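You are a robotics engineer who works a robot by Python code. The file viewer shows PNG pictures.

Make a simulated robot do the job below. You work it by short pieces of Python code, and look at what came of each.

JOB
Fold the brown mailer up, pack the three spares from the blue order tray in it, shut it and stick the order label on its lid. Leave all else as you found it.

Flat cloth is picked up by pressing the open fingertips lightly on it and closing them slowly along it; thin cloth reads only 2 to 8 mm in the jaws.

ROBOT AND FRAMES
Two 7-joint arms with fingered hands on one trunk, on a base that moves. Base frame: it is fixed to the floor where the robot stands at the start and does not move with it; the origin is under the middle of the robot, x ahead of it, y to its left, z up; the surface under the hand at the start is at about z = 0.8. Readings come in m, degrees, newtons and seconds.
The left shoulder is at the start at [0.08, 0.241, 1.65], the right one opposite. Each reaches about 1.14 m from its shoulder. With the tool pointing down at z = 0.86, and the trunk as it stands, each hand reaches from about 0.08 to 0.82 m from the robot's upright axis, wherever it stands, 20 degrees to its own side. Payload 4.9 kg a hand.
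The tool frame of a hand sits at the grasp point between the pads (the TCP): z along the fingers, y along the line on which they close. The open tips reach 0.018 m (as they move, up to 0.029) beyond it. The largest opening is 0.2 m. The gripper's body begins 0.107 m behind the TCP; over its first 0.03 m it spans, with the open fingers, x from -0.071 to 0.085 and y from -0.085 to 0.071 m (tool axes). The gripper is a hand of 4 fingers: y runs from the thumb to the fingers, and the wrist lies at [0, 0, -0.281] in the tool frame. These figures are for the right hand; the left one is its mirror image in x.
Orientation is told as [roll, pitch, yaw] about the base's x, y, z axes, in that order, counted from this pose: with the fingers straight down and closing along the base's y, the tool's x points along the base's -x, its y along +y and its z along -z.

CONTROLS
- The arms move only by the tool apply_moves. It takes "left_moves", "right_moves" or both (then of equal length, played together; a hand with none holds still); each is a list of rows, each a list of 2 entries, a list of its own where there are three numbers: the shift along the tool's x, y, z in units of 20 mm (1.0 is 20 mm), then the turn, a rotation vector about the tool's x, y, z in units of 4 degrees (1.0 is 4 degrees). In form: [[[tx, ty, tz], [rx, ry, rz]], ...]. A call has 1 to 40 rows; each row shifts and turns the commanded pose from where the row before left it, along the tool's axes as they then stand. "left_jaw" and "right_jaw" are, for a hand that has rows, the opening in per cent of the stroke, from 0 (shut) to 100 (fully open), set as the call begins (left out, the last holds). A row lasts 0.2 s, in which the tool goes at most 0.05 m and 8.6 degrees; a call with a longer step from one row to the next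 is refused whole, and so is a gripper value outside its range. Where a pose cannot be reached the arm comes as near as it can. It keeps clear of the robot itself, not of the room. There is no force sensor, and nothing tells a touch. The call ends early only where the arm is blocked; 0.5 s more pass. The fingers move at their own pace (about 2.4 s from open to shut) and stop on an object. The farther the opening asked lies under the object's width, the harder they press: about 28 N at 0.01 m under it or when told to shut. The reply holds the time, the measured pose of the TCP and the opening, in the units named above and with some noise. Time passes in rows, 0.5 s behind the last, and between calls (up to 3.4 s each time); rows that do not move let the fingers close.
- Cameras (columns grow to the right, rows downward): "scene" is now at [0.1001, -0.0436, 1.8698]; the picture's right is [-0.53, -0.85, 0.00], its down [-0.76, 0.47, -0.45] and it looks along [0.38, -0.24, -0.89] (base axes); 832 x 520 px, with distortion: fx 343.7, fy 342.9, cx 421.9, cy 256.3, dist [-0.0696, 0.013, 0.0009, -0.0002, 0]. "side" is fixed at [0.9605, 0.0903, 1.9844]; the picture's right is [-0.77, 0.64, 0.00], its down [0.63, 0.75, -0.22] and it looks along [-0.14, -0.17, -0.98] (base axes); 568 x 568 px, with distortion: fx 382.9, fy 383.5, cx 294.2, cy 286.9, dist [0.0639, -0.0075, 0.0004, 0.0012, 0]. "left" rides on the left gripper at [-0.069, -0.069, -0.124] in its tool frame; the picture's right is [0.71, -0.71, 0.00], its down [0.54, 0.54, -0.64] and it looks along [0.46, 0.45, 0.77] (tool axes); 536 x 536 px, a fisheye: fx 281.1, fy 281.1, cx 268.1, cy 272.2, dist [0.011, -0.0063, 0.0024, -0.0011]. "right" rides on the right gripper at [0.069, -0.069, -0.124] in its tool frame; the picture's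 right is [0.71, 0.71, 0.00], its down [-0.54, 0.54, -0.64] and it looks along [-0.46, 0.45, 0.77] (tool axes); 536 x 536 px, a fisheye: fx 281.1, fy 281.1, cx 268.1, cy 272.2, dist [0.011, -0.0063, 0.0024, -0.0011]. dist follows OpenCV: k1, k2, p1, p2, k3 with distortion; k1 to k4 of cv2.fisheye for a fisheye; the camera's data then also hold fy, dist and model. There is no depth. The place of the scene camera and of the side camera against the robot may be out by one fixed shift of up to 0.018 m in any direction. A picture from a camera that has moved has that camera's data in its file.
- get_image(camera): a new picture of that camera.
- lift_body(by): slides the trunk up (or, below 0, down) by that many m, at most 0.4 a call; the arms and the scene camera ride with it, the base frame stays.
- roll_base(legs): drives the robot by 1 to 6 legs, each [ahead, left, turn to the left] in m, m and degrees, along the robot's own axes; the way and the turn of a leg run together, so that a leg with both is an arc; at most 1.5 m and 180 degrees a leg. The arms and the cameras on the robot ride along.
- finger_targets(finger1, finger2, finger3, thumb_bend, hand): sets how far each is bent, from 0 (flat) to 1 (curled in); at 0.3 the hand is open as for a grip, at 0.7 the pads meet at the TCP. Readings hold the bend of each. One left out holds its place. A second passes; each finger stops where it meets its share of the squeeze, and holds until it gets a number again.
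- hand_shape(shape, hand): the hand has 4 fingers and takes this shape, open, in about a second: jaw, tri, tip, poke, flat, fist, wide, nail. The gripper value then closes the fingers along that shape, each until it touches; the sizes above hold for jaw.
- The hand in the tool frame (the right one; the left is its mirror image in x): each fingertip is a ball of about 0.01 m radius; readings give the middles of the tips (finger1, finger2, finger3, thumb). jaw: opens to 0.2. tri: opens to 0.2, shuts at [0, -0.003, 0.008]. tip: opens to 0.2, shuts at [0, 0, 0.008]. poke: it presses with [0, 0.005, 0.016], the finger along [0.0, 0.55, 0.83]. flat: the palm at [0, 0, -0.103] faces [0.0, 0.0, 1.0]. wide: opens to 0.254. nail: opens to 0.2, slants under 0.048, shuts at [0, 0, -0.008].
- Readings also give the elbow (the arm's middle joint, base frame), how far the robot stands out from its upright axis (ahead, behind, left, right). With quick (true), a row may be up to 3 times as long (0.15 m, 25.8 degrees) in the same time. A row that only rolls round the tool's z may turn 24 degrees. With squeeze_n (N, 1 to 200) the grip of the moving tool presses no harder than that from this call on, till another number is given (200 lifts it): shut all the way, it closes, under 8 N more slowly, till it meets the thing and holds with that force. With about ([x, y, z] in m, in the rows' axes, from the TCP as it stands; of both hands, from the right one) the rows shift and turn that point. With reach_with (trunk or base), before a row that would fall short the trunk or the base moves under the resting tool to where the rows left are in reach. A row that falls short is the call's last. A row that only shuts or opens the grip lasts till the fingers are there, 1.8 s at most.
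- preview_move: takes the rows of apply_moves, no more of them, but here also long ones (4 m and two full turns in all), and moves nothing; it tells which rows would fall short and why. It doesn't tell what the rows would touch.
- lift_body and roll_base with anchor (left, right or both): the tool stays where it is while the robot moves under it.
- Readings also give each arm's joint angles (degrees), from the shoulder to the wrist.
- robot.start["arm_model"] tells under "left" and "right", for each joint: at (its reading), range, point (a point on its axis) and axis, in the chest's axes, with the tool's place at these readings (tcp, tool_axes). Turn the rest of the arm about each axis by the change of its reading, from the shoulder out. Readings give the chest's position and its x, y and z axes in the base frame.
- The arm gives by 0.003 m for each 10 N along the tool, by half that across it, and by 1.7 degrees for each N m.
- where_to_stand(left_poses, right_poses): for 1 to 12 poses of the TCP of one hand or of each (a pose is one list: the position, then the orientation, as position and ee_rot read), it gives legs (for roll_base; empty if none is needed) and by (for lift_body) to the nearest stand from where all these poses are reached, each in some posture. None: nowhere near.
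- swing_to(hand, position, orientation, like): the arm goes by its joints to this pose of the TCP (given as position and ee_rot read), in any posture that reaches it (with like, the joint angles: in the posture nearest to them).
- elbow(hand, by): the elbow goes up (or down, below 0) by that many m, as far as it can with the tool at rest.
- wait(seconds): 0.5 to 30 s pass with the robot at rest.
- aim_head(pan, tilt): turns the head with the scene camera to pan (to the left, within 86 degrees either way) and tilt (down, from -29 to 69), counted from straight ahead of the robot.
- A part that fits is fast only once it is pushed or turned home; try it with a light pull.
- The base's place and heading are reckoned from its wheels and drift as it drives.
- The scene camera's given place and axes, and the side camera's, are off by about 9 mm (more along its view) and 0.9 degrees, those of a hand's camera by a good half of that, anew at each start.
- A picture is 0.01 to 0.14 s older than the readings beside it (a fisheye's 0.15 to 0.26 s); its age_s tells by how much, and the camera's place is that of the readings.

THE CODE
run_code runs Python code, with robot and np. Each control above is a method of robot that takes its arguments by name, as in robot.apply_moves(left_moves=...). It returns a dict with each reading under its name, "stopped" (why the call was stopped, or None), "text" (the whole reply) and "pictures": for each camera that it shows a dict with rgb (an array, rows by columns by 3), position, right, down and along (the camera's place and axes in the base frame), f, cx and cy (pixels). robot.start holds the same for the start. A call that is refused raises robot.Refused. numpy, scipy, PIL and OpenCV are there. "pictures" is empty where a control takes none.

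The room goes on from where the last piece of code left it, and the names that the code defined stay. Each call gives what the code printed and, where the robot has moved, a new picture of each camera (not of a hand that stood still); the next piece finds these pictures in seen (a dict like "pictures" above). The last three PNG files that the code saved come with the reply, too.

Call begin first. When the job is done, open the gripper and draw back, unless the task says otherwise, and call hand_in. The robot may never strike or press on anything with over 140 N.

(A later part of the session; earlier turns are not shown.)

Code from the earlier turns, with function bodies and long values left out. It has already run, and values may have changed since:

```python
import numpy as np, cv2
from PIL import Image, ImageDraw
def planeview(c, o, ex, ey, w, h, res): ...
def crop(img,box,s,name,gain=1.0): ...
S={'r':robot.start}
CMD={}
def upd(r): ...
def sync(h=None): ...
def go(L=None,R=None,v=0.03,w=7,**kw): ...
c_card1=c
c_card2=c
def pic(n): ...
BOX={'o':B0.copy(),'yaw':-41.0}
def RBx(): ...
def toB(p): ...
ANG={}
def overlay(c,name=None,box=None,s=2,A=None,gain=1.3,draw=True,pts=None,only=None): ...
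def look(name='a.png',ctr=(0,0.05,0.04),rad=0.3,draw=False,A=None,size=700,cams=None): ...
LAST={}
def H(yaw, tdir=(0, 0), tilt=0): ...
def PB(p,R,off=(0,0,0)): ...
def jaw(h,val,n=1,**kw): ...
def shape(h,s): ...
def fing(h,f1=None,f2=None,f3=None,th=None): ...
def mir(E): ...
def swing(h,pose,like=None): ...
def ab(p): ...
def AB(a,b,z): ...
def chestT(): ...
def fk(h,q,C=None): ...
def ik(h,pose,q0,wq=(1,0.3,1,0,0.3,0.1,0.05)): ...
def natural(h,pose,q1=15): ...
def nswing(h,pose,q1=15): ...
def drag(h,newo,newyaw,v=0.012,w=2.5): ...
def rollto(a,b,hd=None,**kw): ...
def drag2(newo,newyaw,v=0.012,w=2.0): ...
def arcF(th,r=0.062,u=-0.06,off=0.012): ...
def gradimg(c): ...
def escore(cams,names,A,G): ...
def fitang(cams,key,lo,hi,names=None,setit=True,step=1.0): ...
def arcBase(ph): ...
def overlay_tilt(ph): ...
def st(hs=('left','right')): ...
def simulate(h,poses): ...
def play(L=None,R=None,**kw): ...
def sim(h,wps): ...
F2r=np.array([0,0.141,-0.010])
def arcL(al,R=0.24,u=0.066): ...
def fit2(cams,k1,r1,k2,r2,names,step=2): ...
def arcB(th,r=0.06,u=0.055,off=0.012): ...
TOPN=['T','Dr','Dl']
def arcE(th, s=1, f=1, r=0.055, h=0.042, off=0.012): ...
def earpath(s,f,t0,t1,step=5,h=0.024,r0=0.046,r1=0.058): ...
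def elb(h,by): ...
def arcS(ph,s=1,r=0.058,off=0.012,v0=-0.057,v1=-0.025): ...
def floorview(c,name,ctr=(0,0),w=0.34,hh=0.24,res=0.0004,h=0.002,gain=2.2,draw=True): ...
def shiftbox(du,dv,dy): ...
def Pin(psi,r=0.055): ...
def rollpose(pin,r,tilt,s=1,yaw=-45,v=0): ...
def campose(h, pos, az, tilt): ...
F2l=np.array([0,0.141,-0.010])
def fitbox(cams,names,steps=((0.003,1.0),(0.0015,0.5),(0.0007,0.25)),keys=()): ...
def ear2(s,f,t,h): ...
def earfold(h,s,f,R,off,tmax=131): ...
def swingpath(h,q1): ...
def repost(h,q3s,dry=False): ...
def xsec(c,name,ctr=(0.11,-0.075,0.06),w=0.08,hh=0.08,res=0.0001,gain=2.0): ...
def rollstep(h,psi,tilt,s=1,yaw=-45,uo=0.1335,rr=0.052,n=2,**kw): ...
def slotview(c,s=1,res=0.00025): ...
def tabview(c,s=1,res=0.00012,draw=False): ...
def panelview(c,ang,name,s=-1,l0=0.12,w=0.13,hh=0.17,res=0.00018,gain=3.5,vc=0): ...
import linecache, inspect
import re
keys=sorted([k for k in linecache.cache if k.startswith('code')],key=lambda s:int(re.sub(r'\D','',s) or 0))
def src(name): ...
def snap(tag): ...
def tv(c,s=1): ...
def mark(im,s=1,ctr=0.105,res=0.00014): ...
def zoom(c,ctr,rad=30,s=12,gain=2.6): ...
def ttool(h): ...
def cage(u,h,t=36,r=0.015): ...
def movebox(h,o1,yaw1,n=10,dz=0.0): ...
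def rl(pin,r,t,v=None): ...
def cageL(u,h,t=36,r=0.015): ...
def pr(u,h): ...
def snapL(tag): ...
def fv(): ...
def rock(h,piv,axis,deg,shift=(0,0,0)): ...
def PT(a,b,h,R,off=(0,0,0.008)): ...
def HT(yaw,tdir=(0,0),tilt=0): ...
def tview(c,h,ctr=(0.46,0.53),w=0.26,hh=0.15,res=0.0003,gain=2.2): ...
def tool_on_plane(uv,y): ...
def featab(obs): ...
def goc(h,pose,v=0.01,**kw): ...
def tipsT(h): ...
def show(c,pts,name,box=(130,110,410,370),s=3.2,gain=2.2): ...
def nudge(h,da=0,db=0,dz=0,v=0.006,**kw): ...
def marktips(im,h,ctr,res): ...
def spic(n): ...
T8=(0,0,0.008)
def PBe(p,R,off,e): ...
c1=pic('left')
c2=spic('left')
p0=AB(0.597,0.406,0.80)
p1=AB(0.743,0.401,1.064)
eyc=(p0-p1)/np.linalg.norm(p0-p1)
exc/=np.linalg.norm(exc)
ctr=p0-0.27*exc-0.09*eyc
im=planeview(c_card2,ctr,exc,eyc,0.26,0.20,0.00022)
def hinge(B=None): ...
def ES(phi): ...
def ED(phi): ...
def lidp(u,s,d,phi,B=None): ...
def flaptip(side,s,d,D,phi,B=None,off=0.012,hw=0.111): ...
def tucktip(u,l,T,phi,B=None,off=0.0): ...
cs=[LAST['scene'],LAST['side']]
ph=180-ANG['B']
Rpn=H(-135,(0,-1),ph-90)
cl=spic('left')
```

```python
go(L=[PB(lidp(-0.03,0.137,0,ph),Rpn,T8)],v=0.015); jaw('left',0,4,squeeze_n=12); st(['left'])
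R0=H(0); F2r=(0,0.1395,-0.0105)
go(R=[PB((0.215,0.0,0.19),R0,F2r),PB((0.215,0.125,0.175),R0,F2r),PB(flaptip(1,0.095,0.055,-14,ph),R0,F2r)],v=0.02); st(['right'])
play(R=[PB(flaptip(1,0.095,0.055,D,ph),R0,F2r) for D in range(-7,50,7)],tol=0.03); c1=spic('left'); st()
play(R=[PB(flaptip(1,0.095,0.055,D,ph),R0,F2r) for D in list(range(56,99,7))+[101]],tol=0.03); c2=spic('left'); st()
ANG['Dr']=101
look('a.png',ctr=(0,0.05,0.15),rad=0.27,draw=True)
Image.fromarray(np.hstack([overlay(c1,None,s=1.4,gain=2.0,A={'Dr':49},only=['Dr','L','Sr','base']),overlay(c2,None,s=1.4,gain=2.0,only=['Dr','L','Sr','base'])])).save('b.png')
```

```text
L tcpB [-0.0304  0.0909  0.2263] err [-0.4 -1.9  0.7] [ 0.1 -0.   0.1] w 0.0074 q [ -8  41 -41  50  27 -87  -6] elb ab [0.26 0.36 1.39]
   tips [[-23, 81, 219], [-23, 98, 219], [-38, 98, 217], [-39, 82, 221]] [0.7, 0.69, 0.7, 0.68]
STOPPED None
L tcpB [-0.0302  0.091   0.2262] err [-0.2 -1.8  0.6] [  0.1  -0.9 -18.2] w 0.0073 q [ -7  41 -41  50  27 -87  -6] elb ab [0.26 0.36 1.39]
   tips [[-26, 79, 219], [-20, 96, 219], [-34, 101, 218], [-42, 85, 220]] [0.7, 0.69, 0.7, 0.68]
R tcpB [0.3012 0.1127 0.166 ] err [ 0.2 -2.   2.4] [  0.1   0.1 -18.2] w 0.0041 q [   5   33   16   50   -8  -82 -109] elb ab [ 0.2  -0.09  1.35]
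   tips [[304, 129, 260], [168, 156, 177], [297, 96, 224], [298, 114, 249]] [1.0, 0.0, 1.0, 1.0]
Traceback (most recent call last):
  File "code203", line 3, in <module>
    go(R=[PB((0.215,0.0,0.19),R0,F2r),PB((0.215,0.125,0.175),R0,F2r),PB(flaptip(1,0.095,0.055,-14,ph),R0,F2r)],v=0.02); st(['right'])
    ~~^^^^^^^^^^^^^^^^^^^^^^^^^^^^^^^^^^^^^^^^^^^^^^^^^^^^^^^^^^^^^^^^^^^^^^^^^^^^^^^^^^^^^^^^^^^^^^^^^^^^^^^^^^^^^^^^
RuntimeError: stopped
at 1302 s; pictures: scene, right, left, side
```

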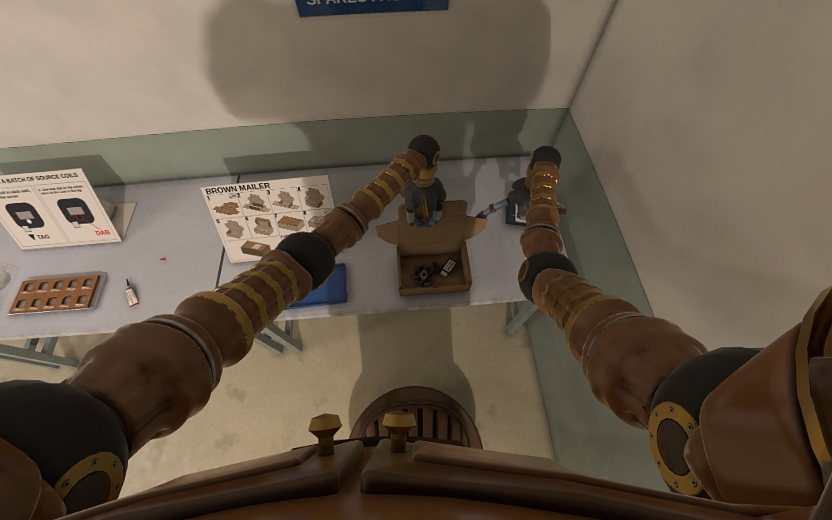

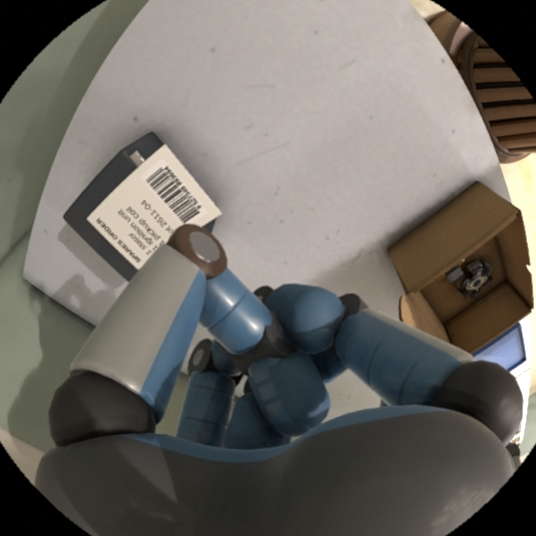

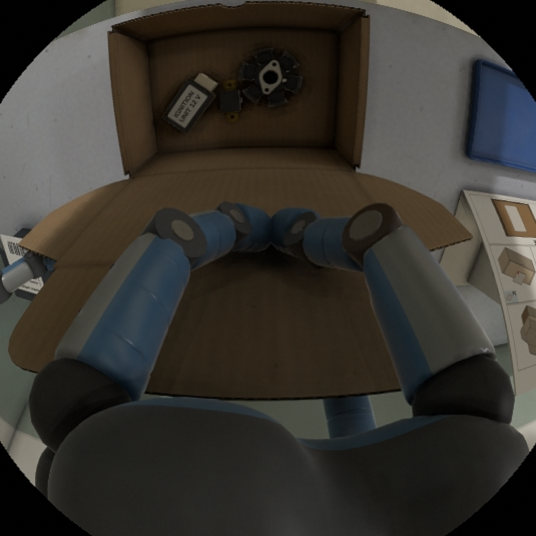

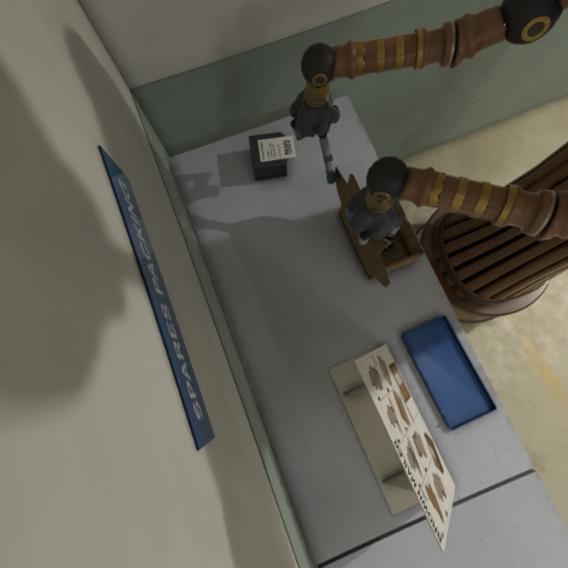

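```python
import glob
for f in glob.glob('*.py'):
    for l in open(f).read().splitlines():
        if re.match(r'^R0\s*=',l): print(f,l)
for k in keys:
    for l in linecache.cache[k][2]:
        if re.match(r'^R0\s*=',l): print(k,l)
RR0=R0.copy(); R0=np.diag([-1.,1.,-1.])
print(np.abs(H(0)-RR0).max()); st()
```

```text
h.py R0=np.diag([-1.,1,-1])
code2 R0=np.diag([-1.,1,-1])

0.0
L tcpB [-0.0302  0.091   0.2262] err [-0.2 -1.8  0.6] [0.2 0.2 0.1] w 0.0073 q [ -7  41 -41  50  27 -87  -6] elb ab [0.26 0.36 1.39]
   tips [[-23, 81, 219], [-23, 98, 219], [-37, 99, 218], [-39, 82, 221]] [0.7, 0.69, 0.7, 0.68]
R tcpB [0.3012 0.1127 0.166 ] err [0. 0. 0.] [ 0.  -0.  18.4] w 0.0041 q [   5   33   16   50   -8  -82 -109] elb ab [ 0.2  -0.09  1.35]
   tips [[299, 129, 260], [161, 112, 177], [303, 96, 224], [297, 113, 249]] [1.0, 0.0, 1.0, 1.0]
at 1302 s; pictures: none, as the robot has not moved
```

```python
CMD['right']=PB(flaptip(1,0.095,0.055,-14,ph),RR0,F2r); st(['right'])
play(R=[PB(flaptip(1,0.095,0.055,D,ph),RR0,F2r) for D in range(-7,50,7)],tol=0.03); c1=spic('left'); st()
play(R=[PB(flaptip(1,0.095,0.055,D,ph),RR0,F2r) for D in list(range(56,99,7))+[101]],tol=0.03); c2=spic('left'); st()
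ANG['Dr']=101
look('a.png',ctr=(0,0.05,0.15),rad=0.27,draw=True)
Image.fromarray(np.hstack([overlay(c1,None,s=1.4,gain=2.0,A={'Dr':49},only=['Dr','L','Sr','base']),overlay(c2,None,s=1.4,gain=2.0,only=['Dr','L','Sr','base'])])).save('b.png')
crop(c2['rgb'],(60,110,200,270),6,'c.png',gain=2.6)
```

```text
R tcpB [0.3012 0.1127 0.166 ] err [ 0.2 -2.   2.4] [0.1 0.1 0.2] w 0.0041 q [   5   33   16   50   -8  -82 -109] elb ab [ 0.2  -0.09  1.35]
   tips [[299, 129, 260], [161, 112, 177], [303, 96, 224], [297, 113, 249]] [1.0, 0.0, 1.0, 1.0]
L tcpB [-0.0309  0.0914  0.2268] err [-0.9 -1.4  1.2] [ 0.1  0.1 -0.3] w 0.0075 q [ -7  41 -41  50  27 -87  -6] elb ab [0.26 0.36 1.39]
   tips [[-23, 81, 220], [-22, 98, 217], [-38, 100, 218], [-40, 82, 220]] [0.69, 0.7, 0.69, 0.68]
R tcpB [0.2963 0.0566 0.169 ] err [0.7 0.4 1.8] [ 0.1 -0.  -0.2] w 0.0042 q [   2   23   18   66   -7  -88 -110] elb ab [ 0.14 -0.07  1.31]
   tips [[294, 73, 263], [154, 57, 180], [298, 40, 227], [292, 57, 252]] [1.0, 0.0, 1.0, 1.0]
L tcpB [-0.0314  0.0913  0.2267] err [-1.4 -1.5  1.1] [ 0.1  0.1 -0.5] w 0.0076 q [ -8  41 -41  50  28 -87  -6] elb ab [0.26 0.36 1.39]
   tips [[-25, 78, 220], [-24, 96, 219], [-39, 101, 219], [-40, 83, 221]] [0.69, 0.71, 0.69, 0.68]
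R tcpB [0.2531 0.0327 0.1709] err [ 1.3 -0.9  2.3] [ 0.1 -0.1 -0.3] w 0.0041 q [  -2   18   17   74   -5  -90 -106] elb ab [ 0.1  -0.06  1.29]
   tips [[250, 48, 265], [113, 37, 179], [255, 16, 228], [249, 33, 254]] [1.0, 0.04, 1.0, 1.0]
at 1308 s; pictures: scene, right, side, a.png, b.png, c.png
```

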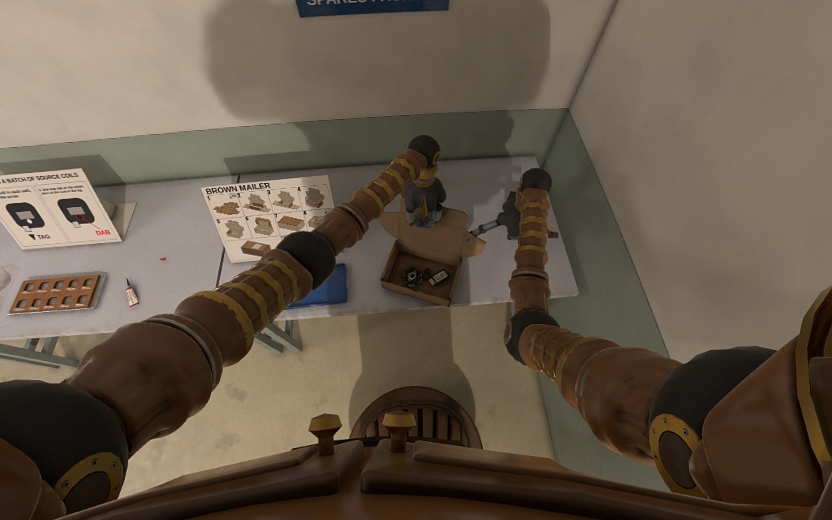

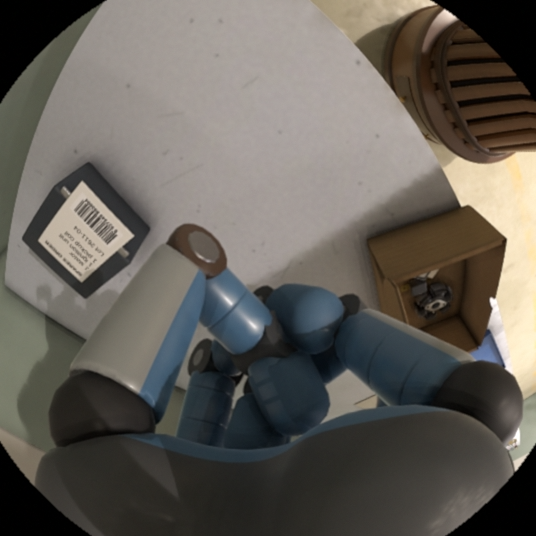

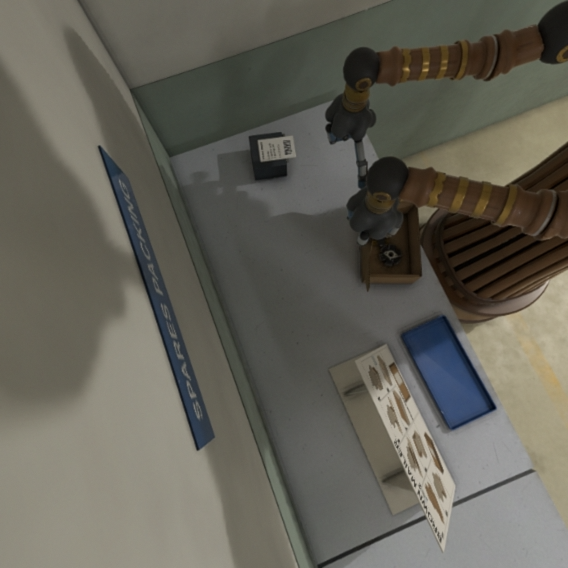

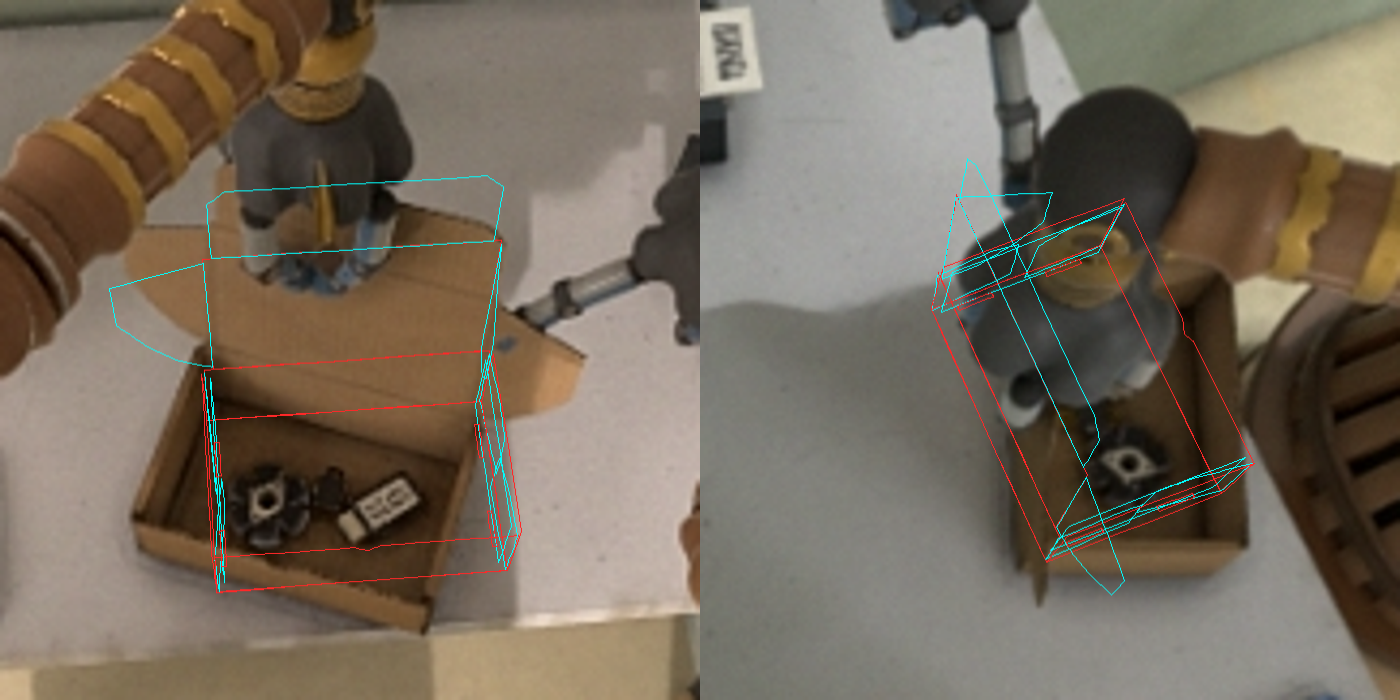

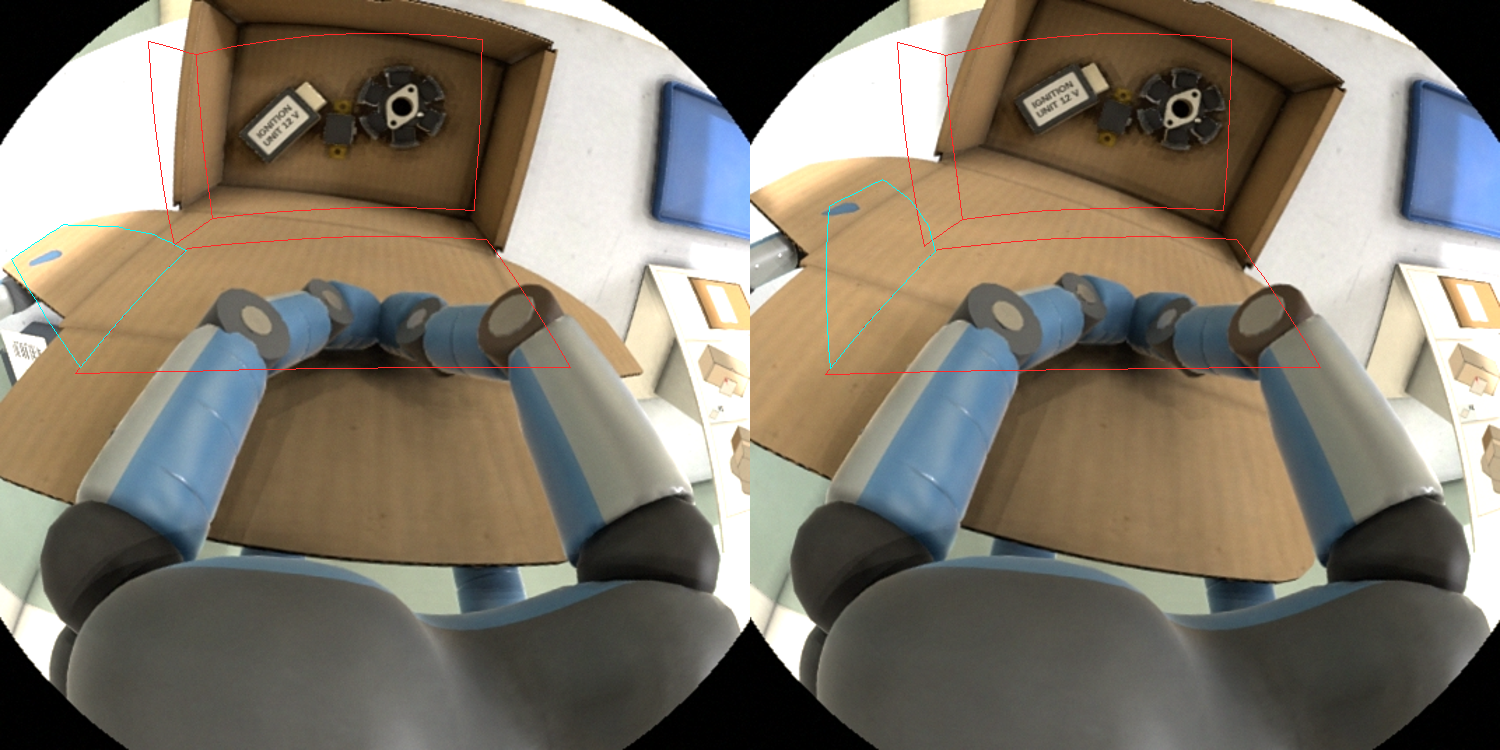

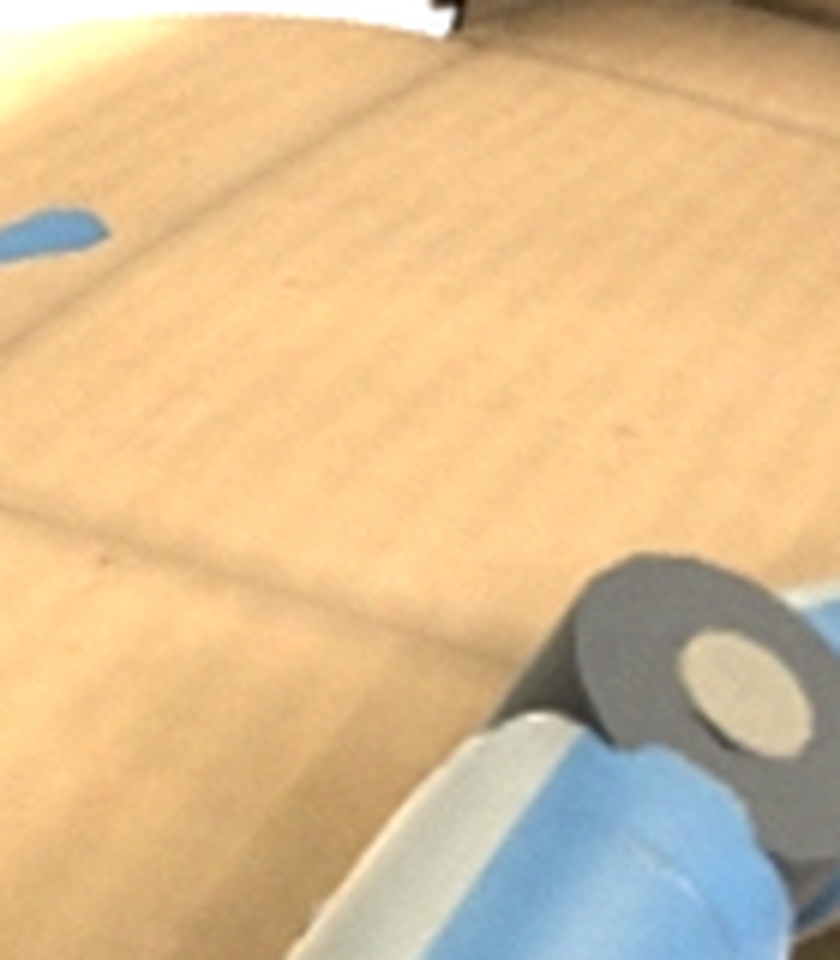

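```python
import linecache
ks=[k for k in linecache.cache if k.startswith('code')]
ks.sort(key=lambda k:int(k[4:]) if k[4:].isdigit() else -1)
print(ks[-5:])
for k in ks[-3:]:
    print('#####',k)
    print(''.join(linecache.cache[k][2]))
for n in ['H','PB','W','toB','lidp','flaptip','tucktip','hinge','panels','fitbox','fitang','movebox','goc','go','look','overlay','shiftbox','rock','jaw','PBe']:
    try:
        src(n)
    except Exception as ex: print(n,ex)
print(BOX,ANG)
```

```text
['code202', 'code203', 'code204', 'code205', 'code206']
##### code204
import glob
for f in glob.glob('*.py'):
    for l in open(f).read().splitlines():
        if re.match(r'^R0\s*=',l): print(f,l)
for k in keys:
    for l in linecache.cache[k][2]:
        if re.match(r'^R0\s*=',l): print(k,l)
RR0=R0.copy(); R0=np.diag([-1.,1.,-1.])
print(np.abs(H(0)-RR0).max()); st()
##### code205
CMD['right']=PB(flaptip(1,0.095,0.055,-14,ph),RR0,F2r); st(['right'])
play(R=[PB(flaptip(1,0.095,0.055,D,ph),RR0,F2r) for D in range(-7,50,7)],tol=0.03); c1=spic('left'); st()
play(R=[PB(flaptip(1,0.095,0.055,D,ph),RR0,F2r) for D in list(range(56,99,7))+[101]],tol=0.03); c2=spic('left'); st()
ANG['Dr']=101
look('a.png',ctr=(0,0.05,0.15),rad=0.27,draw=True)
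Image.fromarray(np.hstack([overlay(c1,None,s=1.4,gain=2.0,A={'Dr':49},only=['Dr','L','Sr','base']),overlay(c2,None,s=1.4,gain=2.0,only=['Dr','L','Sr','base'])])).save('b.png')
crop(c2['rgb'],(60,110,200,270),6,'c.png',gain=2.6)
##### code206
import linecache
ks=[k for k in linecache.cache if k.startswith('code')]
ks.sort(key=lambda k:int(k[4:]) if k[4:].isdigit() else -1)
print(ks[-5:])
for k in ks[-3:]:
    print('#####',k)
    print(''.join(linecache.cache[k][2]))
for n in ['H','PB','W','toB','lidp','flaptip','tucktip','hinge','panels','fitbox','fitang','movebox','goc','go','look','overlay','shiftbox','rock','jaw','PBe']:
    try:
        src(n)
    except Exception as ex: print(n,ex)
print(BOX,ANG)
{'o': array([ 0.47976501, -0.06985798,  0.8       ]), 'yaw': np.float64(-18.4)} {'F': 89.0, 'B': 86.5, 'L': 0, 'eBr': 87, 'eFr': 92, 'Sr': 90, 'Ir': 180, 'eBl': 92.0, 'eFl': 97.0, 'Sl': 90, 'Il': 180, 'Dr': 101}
at 1308 s; pictures: none, as the robot has not moved
```

```python
for n in ['H','PB','W','toB','RBx','lidp','flaptip','tucktip','hinge','panels','fitbox','fitang','movebox','goc','go','play','look','overlay','shiftbox','rock','jaw','PBe','st','shape','fing','spic','tview','planeview','floorview']:
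    try:
        print(src(n))
    except Exception as ex: print(n,ex)
```

```text
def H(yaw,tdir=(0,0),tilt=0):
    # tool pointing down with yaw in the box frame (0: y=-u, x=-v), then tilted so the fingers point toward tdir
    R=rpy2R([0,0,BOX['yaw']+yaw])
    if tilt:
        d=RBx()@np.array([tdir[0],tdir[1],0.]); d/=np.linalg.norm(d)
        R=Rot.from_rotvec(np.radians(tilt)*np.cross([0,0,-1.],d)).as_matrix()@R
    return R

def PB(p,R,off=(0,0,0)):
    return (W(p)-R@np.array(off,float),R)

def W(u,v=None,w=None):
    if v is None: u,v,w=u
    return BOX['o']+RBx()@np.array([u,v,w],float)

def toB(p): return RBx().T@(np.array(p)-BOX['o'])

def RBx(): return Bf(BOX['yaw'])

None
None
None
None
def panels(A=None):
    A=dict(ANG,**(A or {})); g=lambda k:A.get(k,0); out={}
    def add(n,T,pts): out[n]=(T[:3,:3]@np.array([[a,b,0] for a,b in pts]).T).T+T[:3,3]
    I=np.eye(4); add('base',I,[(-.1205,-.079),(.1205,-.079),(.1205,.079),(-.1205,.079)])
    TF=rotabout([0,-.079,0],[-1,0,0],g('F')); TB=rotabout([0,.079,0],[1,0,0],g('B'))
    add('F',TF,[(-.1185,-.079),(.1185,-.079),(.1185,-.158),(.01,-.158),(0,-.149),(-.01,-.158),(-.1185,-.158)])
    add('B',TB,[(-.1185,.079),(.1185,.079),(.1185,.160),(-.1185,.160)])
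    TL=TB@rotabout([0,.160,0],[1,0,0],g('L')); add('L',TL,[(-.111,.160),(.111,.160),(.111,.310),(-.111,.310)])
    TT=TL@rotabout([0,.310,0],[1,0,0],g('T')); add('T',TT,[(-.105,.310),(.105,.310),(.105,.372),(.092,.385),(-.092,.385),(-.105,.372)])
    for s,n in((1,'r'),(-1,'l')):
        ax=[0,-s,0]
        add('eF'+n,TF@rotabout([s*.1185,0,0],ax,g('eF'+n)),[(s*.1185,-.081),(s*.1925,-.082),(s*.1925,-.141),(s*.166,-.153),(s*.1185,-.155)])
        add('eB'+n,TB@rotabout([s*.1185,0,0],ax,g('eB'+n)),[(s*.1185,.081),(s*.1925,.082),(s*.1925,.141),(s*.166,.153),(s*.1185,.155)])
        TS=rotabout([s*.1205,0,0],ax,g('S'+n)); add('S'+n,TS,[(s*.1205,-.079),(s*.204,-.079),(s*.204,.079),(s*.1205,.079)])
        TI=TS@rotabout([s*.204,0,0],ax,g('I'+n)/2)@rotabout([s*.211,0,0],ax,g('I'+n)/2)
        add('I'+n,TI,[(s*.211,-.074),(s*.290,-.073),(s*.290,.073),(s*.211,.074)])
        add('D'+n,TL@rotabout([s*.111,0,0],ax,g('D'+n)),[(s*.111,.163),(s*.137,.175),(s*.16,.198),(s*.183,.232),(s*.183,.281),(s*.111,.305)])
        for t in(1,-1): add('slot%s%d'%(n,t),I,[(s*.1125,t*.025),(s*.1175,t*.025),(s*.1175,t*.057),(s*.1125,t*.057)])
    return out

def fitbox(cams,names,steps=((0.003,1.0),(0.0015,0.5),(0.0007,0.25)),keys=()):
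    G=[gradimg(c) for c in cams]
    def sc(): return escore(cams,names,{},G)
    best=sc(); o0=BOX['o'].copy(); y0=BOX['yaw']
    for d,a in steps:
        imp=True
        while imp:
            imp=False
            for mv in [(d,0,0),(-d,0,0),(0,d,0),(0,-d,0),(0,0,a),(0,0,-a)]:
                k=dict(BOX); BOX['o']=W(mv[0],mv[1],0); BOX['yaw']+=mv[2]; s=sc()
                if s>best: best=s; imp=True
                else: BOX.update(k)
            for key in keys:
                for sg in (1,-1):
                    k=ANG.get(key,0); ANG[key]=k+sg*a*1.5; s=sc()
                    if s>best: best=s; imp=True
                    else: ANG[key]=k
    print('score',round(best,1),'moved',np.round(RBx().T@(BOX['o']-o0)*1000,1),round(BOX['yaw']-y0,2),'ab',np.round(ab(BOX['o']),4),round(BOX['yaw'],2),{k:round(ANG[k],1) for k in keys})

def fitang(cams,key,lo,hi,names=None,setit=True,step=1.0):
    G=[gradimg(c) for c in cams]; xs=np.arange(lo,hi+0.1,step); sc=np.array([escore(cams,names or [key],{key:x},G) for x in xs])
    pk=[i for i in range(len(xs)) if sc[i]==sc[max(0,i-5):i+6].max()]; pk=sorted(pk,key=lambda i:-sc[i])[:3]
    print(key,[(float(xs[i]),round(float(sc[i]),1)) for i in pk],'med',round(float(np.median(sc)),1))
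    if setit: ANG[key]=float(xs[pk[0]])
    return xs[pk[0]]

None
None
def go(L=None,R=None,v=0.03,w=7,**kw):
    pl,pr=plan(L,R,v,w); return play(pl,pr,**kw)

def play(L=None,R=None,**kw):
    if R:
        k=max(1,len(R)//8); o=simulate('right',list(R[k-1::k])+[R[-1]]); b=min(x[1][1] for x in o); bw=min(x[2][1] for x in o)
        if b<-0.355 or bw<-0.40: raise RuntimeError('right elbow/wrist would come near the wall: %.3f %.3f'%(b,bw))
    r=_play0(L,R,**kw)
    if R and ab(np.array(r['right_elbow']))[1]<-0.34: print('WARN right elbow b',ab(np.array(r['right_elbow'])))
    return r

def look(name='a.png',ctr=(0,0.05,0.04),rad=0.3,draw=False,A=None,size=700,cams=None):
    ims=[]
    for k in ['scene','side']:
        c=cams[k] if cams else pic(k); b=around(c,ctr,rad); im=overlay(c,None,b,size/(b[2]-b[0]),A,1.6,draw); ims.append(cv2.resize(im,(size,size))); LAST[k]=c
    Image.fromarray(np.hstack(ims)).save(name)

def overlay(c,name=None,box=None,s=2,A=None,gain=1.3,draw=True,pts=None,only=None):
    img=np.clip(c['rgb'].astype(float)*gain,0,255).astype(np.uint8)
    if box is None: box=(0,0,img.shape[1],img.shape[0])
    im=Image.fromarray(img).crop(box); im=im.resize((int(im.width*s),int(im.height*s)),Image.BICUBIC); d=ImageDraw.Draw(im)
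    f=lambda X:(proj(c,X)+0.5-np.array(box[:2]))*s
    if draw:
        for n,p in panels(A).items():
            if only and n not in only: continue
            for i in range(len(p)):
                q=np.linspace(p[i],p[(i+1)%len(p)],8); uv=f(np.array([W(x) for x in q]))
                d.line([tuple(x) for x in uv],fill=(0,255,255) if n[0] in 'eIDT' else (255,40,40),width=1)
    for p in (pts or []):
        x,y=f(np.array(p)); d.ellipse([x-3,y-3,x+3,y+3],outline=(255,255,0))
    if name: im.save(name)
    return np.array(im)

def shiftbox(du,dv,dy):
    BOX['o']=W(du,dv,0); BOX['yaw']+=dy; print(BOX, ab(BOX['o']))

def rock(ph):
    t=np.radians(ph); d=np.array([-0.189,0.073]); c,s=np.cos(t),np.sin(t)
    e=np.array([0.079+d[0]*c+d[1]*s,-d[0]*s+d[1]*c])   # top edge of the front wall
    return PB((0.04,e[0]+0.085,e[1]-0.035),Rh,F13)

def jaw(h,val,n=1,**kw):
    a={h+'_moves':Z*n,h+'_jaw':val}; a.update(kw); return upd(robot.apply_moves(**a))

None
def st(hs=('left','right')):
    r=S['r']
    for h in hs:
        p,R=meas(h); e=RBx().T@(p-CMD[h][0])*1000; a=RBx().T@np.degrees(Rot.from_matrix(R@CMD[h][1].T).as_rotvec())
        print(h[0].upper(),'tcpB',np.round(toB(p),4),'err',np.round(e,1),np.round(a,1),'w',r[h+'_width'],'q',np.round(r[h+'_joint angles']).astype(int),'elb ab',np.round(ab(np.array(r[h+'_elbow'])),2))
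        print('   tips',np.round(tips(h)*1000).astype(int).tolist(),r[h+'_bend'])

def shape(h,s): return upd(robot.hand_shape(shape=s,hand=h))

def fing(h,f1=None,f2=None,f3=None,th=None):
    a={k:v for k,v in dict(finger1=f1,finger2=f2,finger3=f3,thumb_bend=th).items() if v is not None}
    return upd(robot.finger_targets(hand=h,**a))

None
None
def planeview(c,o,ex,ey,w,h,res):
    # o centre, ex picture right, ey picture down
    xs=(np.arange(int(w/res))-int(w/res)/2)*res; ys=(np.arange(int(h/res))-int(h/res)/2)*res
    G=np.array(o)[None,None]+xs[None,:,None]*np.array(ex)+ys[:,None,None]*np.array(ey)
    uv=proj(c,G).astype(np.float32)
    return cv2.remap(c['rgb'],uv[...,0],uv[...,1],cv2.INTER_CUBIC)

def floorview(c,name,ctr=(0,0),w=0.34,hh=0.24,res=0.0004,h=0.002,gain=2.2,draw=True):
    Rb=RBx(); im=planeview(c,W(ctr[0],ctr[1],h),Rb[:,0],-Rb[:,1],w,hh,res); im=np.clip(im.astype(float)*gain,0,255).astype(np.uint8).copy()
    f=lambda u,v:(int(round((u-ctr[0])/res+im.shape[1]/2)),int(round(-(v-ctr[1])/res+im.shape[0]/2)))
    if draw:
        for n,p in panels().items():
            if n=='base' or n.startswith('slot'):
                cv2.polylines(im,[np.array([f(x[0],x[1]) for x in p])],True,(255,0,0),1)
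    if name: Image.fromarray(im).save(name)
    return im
at 1308 s; pictures: none, as the robot has not moved
```

```python
def fsrc(name):
    ks=[k for k in linecache.cache if k.startswith('code')]
    ks.sort(key=lambda k:int(k[4:]) if k[4:].isdigit() else -1)
    out=None
    for k in ks:
        L=linecache.cache[k][2]
        for i,l in enumerate(L):
            if l.startswith('def '+name+'('):
                j=i+1
                while j<len(L) and (L[j].startswith(' ') or L[j].strip()==''): j+=1
                out=''.join(L[i:j])
    print(out)
for n in ['lidp','flaptip','tucktip','hinge','movebox','goc','PBe','spic','tview','plan','_play0','escore','swing','natural','marktips','tips']:
    fsrc(n)
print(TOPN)
look('a.png',ctr=(0,0.03,0.1),rad=0.33,draw=False)
cL=spic('left'); cR=spic('right')
Image.fromarray(np.hstack([overlay(cL,None,s=1.4,gain=2.0,draw=False),overlay(cR,None,s=1.4,gain=2.0,draw=False)])).save('b.png')
st()
```

```text
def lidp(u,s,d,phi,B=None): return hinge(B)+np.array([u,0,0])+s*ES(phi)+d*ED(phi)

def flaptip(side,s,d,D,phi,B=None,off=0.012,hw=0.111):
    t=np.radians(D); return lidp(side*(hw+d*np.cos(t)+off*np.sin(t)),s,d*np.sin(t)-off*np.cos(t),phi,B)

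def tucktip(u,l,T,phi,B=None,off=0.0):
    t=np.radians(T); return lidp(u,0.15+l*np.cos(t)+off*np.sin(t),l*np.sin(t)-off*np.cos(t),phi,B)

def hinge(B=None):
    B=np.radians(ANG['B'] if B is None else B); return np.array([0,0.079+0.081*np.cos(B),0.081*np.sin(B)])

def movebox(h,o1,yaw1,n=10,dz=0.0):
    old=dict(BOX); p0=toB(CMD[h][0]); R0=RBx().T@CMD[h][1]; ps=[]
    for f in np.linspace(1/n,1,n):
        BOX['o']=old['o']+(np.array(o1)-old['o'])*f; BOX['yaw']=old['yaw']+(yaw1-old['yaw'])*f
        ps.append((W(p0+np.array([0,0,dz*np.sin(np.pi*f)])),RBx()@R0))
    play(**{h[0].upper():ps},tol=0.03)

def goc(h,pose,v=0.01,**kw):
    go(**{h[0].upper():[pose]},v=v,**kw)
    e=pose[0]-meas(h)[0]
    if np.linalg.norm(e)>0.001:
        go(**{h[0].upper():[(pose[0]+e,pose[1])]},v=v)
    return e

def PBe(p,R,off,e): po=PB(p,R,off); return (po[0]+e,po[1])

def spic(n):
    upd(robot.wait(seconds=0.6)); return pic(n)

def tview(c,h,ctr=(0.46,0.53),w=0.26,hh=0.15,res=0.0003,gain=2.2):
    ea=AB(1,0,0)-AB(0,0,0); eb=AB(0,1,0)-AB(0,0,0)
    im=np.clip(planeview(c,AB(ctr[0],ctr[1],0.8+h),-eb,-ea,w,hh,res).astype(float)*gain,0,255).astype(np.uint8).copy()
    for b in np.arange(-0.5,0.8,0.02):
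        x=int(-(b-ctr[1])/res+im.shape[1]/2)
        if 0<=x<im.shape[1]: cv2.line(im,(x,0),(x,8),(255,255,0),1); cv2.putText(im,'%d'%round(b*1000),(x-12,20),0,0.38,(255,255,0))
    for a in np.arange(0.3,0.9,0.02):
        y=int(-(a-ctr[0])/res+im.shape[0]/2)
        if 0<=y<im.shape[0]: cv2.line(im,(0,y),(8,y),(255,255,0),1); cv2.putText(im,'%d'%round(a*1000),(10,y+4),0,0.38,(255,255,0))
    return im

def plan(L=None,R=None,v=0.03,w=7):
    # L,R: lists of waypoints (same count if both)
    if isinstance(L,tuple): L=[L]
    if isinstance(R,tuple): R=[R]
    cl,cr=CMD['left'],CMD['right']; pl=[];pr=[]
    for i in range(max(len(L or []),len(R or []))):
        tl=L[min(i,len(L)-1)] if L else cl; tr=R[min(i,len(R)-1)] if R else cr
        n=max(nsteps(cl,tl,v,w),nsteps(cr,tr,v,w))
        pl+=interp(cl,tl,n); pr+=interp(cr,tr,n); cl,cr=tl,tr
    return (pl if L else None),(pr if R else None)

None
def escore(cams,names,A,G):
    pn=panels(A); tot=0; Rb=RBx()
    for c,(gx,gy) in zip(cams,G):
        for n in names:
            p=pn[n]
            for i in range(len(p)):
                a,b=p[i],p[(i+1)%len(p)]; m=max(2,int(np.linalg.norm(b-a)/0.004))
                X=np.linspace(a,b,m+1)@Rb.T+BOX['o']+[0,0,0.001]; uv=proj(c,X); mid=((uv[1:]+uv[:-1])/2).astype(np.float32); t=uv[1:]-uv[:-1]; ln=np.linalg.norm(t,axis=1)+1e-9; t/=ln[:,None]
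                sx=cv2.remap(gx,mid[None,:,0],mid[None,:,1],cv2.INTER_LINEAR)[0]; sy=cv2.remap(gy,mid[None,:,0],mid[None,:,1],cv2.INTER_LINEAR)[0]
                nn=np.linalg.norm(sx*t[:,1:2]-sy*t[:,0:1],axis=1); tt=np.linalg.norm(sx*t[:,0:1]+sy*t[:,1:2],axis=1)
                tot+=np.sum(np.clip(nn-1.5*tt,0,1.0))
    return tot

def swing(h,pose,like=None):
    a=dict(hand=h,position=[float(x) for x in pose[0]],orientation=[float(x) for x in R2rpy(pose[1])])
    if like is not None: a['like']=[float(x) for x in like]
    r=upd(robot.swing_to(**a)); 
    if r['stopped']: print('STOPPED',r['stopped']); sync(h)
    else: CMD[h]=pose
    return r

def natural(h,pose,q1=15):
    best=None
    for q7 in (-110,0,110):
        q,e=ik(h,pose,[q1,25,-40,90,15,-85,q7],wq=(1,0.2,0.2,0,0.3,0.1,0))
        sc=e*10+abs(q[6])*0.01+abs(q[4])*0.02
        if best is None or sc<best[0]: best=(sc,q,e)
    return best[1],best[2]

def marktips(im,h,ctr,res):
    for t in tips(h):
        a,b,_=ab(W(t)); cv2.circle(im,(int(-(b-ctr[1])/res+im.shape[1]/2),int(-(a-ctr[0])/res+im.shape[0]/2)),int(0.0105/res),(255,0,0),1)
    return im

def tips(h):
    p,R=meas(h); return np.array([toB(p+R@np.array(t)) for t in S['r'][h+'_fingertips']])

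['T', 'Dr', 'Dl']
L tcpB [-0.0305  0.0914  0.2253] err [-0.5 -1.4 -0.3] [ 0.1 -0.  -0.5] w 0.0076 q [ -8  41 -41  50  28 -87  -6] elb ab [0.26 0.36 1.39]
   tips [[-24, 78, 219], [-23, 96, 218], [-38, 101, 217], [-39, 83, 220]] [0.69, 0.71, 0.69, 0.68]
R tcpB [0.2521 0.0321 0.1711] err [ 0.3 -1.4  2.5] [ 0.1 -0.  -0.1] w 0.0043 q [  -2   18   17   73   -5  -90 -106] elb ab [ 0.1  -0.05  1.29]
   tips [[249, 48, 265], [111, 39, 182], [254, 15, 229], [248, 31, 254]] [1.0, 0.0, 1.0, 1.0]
at 1309 s; pictures: scene, side, a.png, b.png
```

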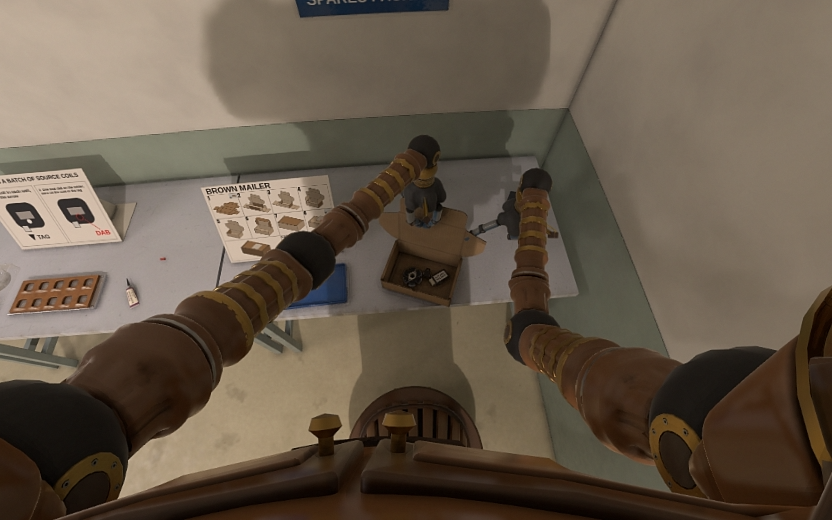

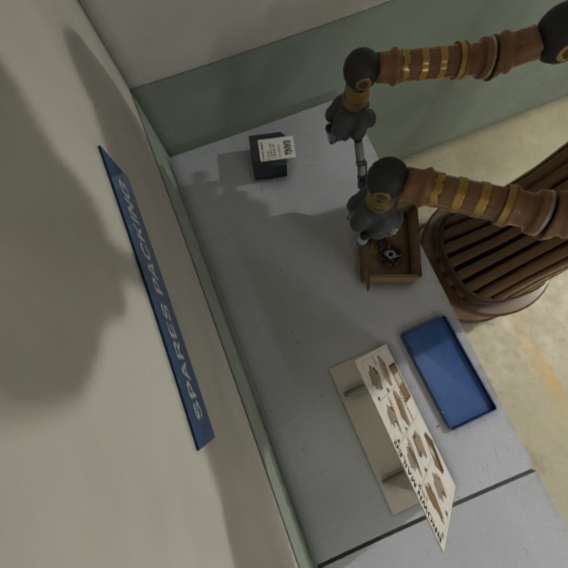

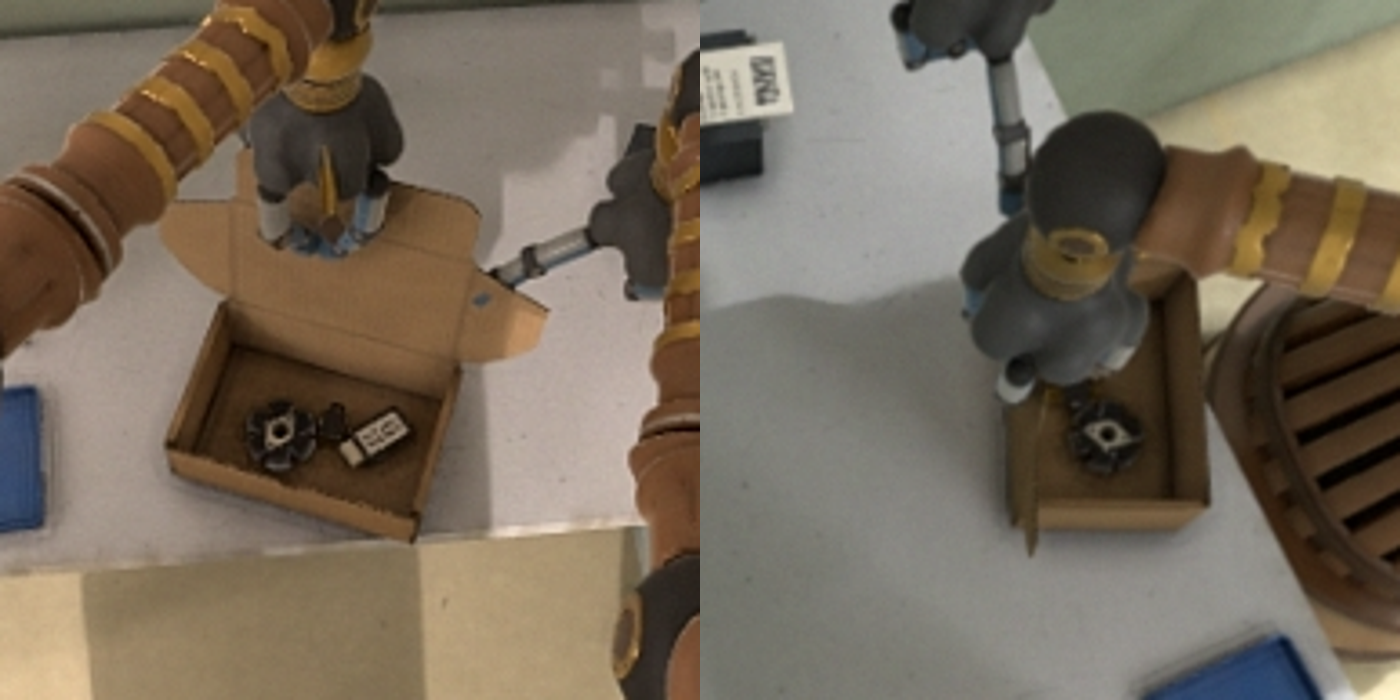

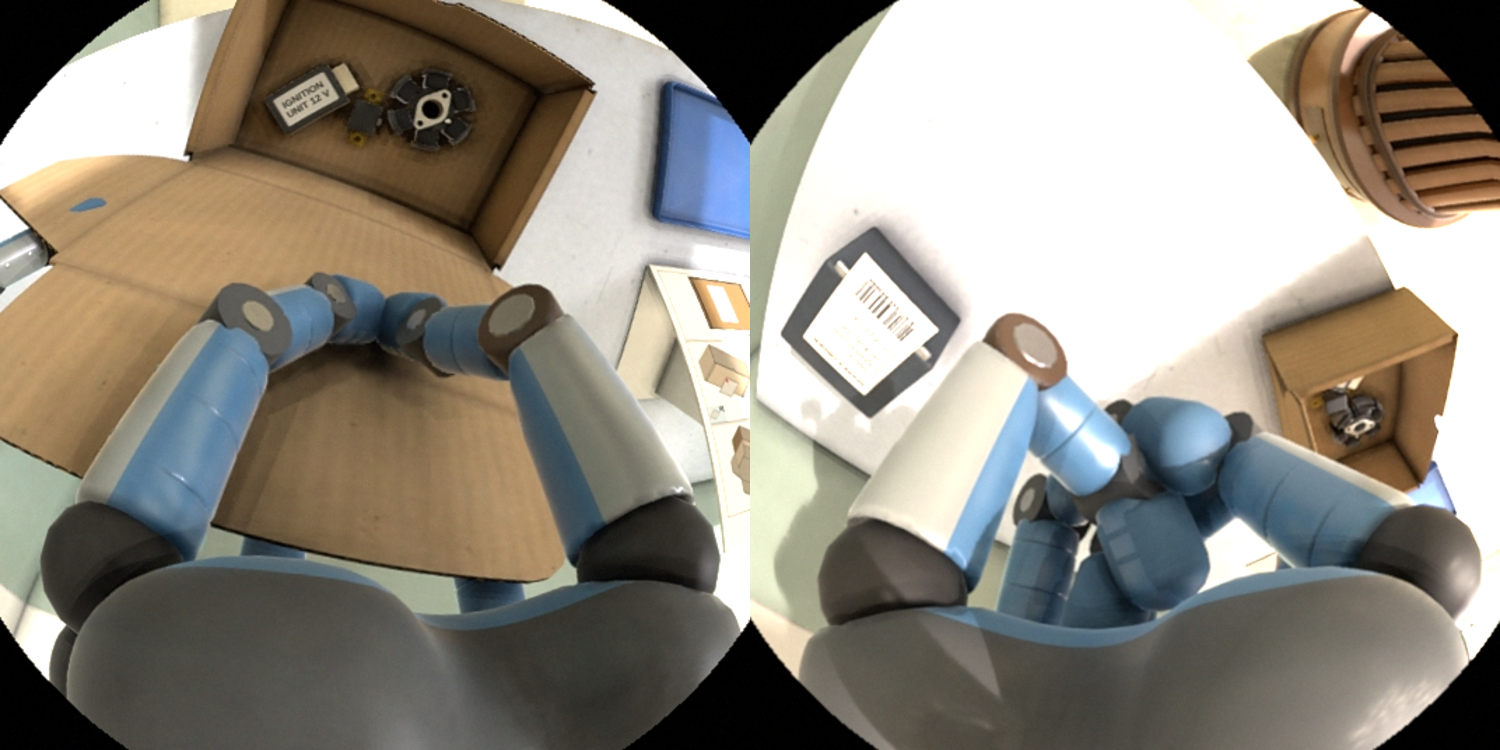

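```python
p,R=CMD['right']
d=RBx()@np.array([0.5,0.866,0])
go(R=[(p+d*0.02,R),(p+d*0.04+RBx()@np.array([0.03,0,0.0]),R)],v=0.008)
OLD=dict(BOX)
ANG['Dr']=0
shiftbox(-0.035,-0.008,-23.6)
cs=[spic('scene'),pic('side'),pic('left'),pic('right')]
fitbox(cs,['base','F','B','Sr','Sl','Ir','Il'],steps=((0.006,2.0),(0.003,1.0),(0.0015,0.5),(0.0007,0.25)))
fitang(cs,'Dr',-10,60)
fitang(cs,'Dl',-20,40)
look('a.png',ctr=(0,0.03,0.1),rad=0.27,draw=True)
Image.fromarray(np.hstack([overlay(cs[2],None,s=1.4,gain=2.0),overlay(cs[3],None,s=1.4,gain=2.0)])).save('b.png')
st()
```

```text
{'o': array([ 0.48322172, -0.03412213,  0.8       ]), 'yaw': np.float64(-42.0)} [0.47031875 0.11605097 0.8       ]
score 2198.3 moved [10.7  0.6  0. ] 10.75 ab [0.4684 0.1055 0.8   ] -31.25 {}
Dr [(1.0, 138.8), (41.0, 53.4), (58.0, 26.8)] med 45.5
Dl [(-2.0, 102.5), (40.0, 24.4)] med 29.7
L tcpB [-0.0284  0.0975  0.2252] err [-0.2 -1.3 -0.4] [ 0.1  0.2 -0.1] w 0.0076 q [ -8  41 -41  50  27 -87  -6] elb ab [0.26 0.36 1.39]
   tips [[-19, 87, 218], [-23, 104, 218], [-38, 105, 216], [-35, 87, 219]] [0.69, 0.71, 0.69, 0.68]
R tcpB [0.3014 0.1489 0.1713] err [0.7 0.3 2.7] [0.1 0.1 0.1] w 0.0045 q [   4   25   17   63   -7  -87 -111] elb ab [ 0.15 -0.08  1.31]
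   tips [[295, 163, 265], [166, 118, 181], [307, 133, 229], [298, 147, 254]] [1.0, 0.0, 1.0, 1.0]
at 1312 s; pictures: scene, right, side, a.png, b.png
```

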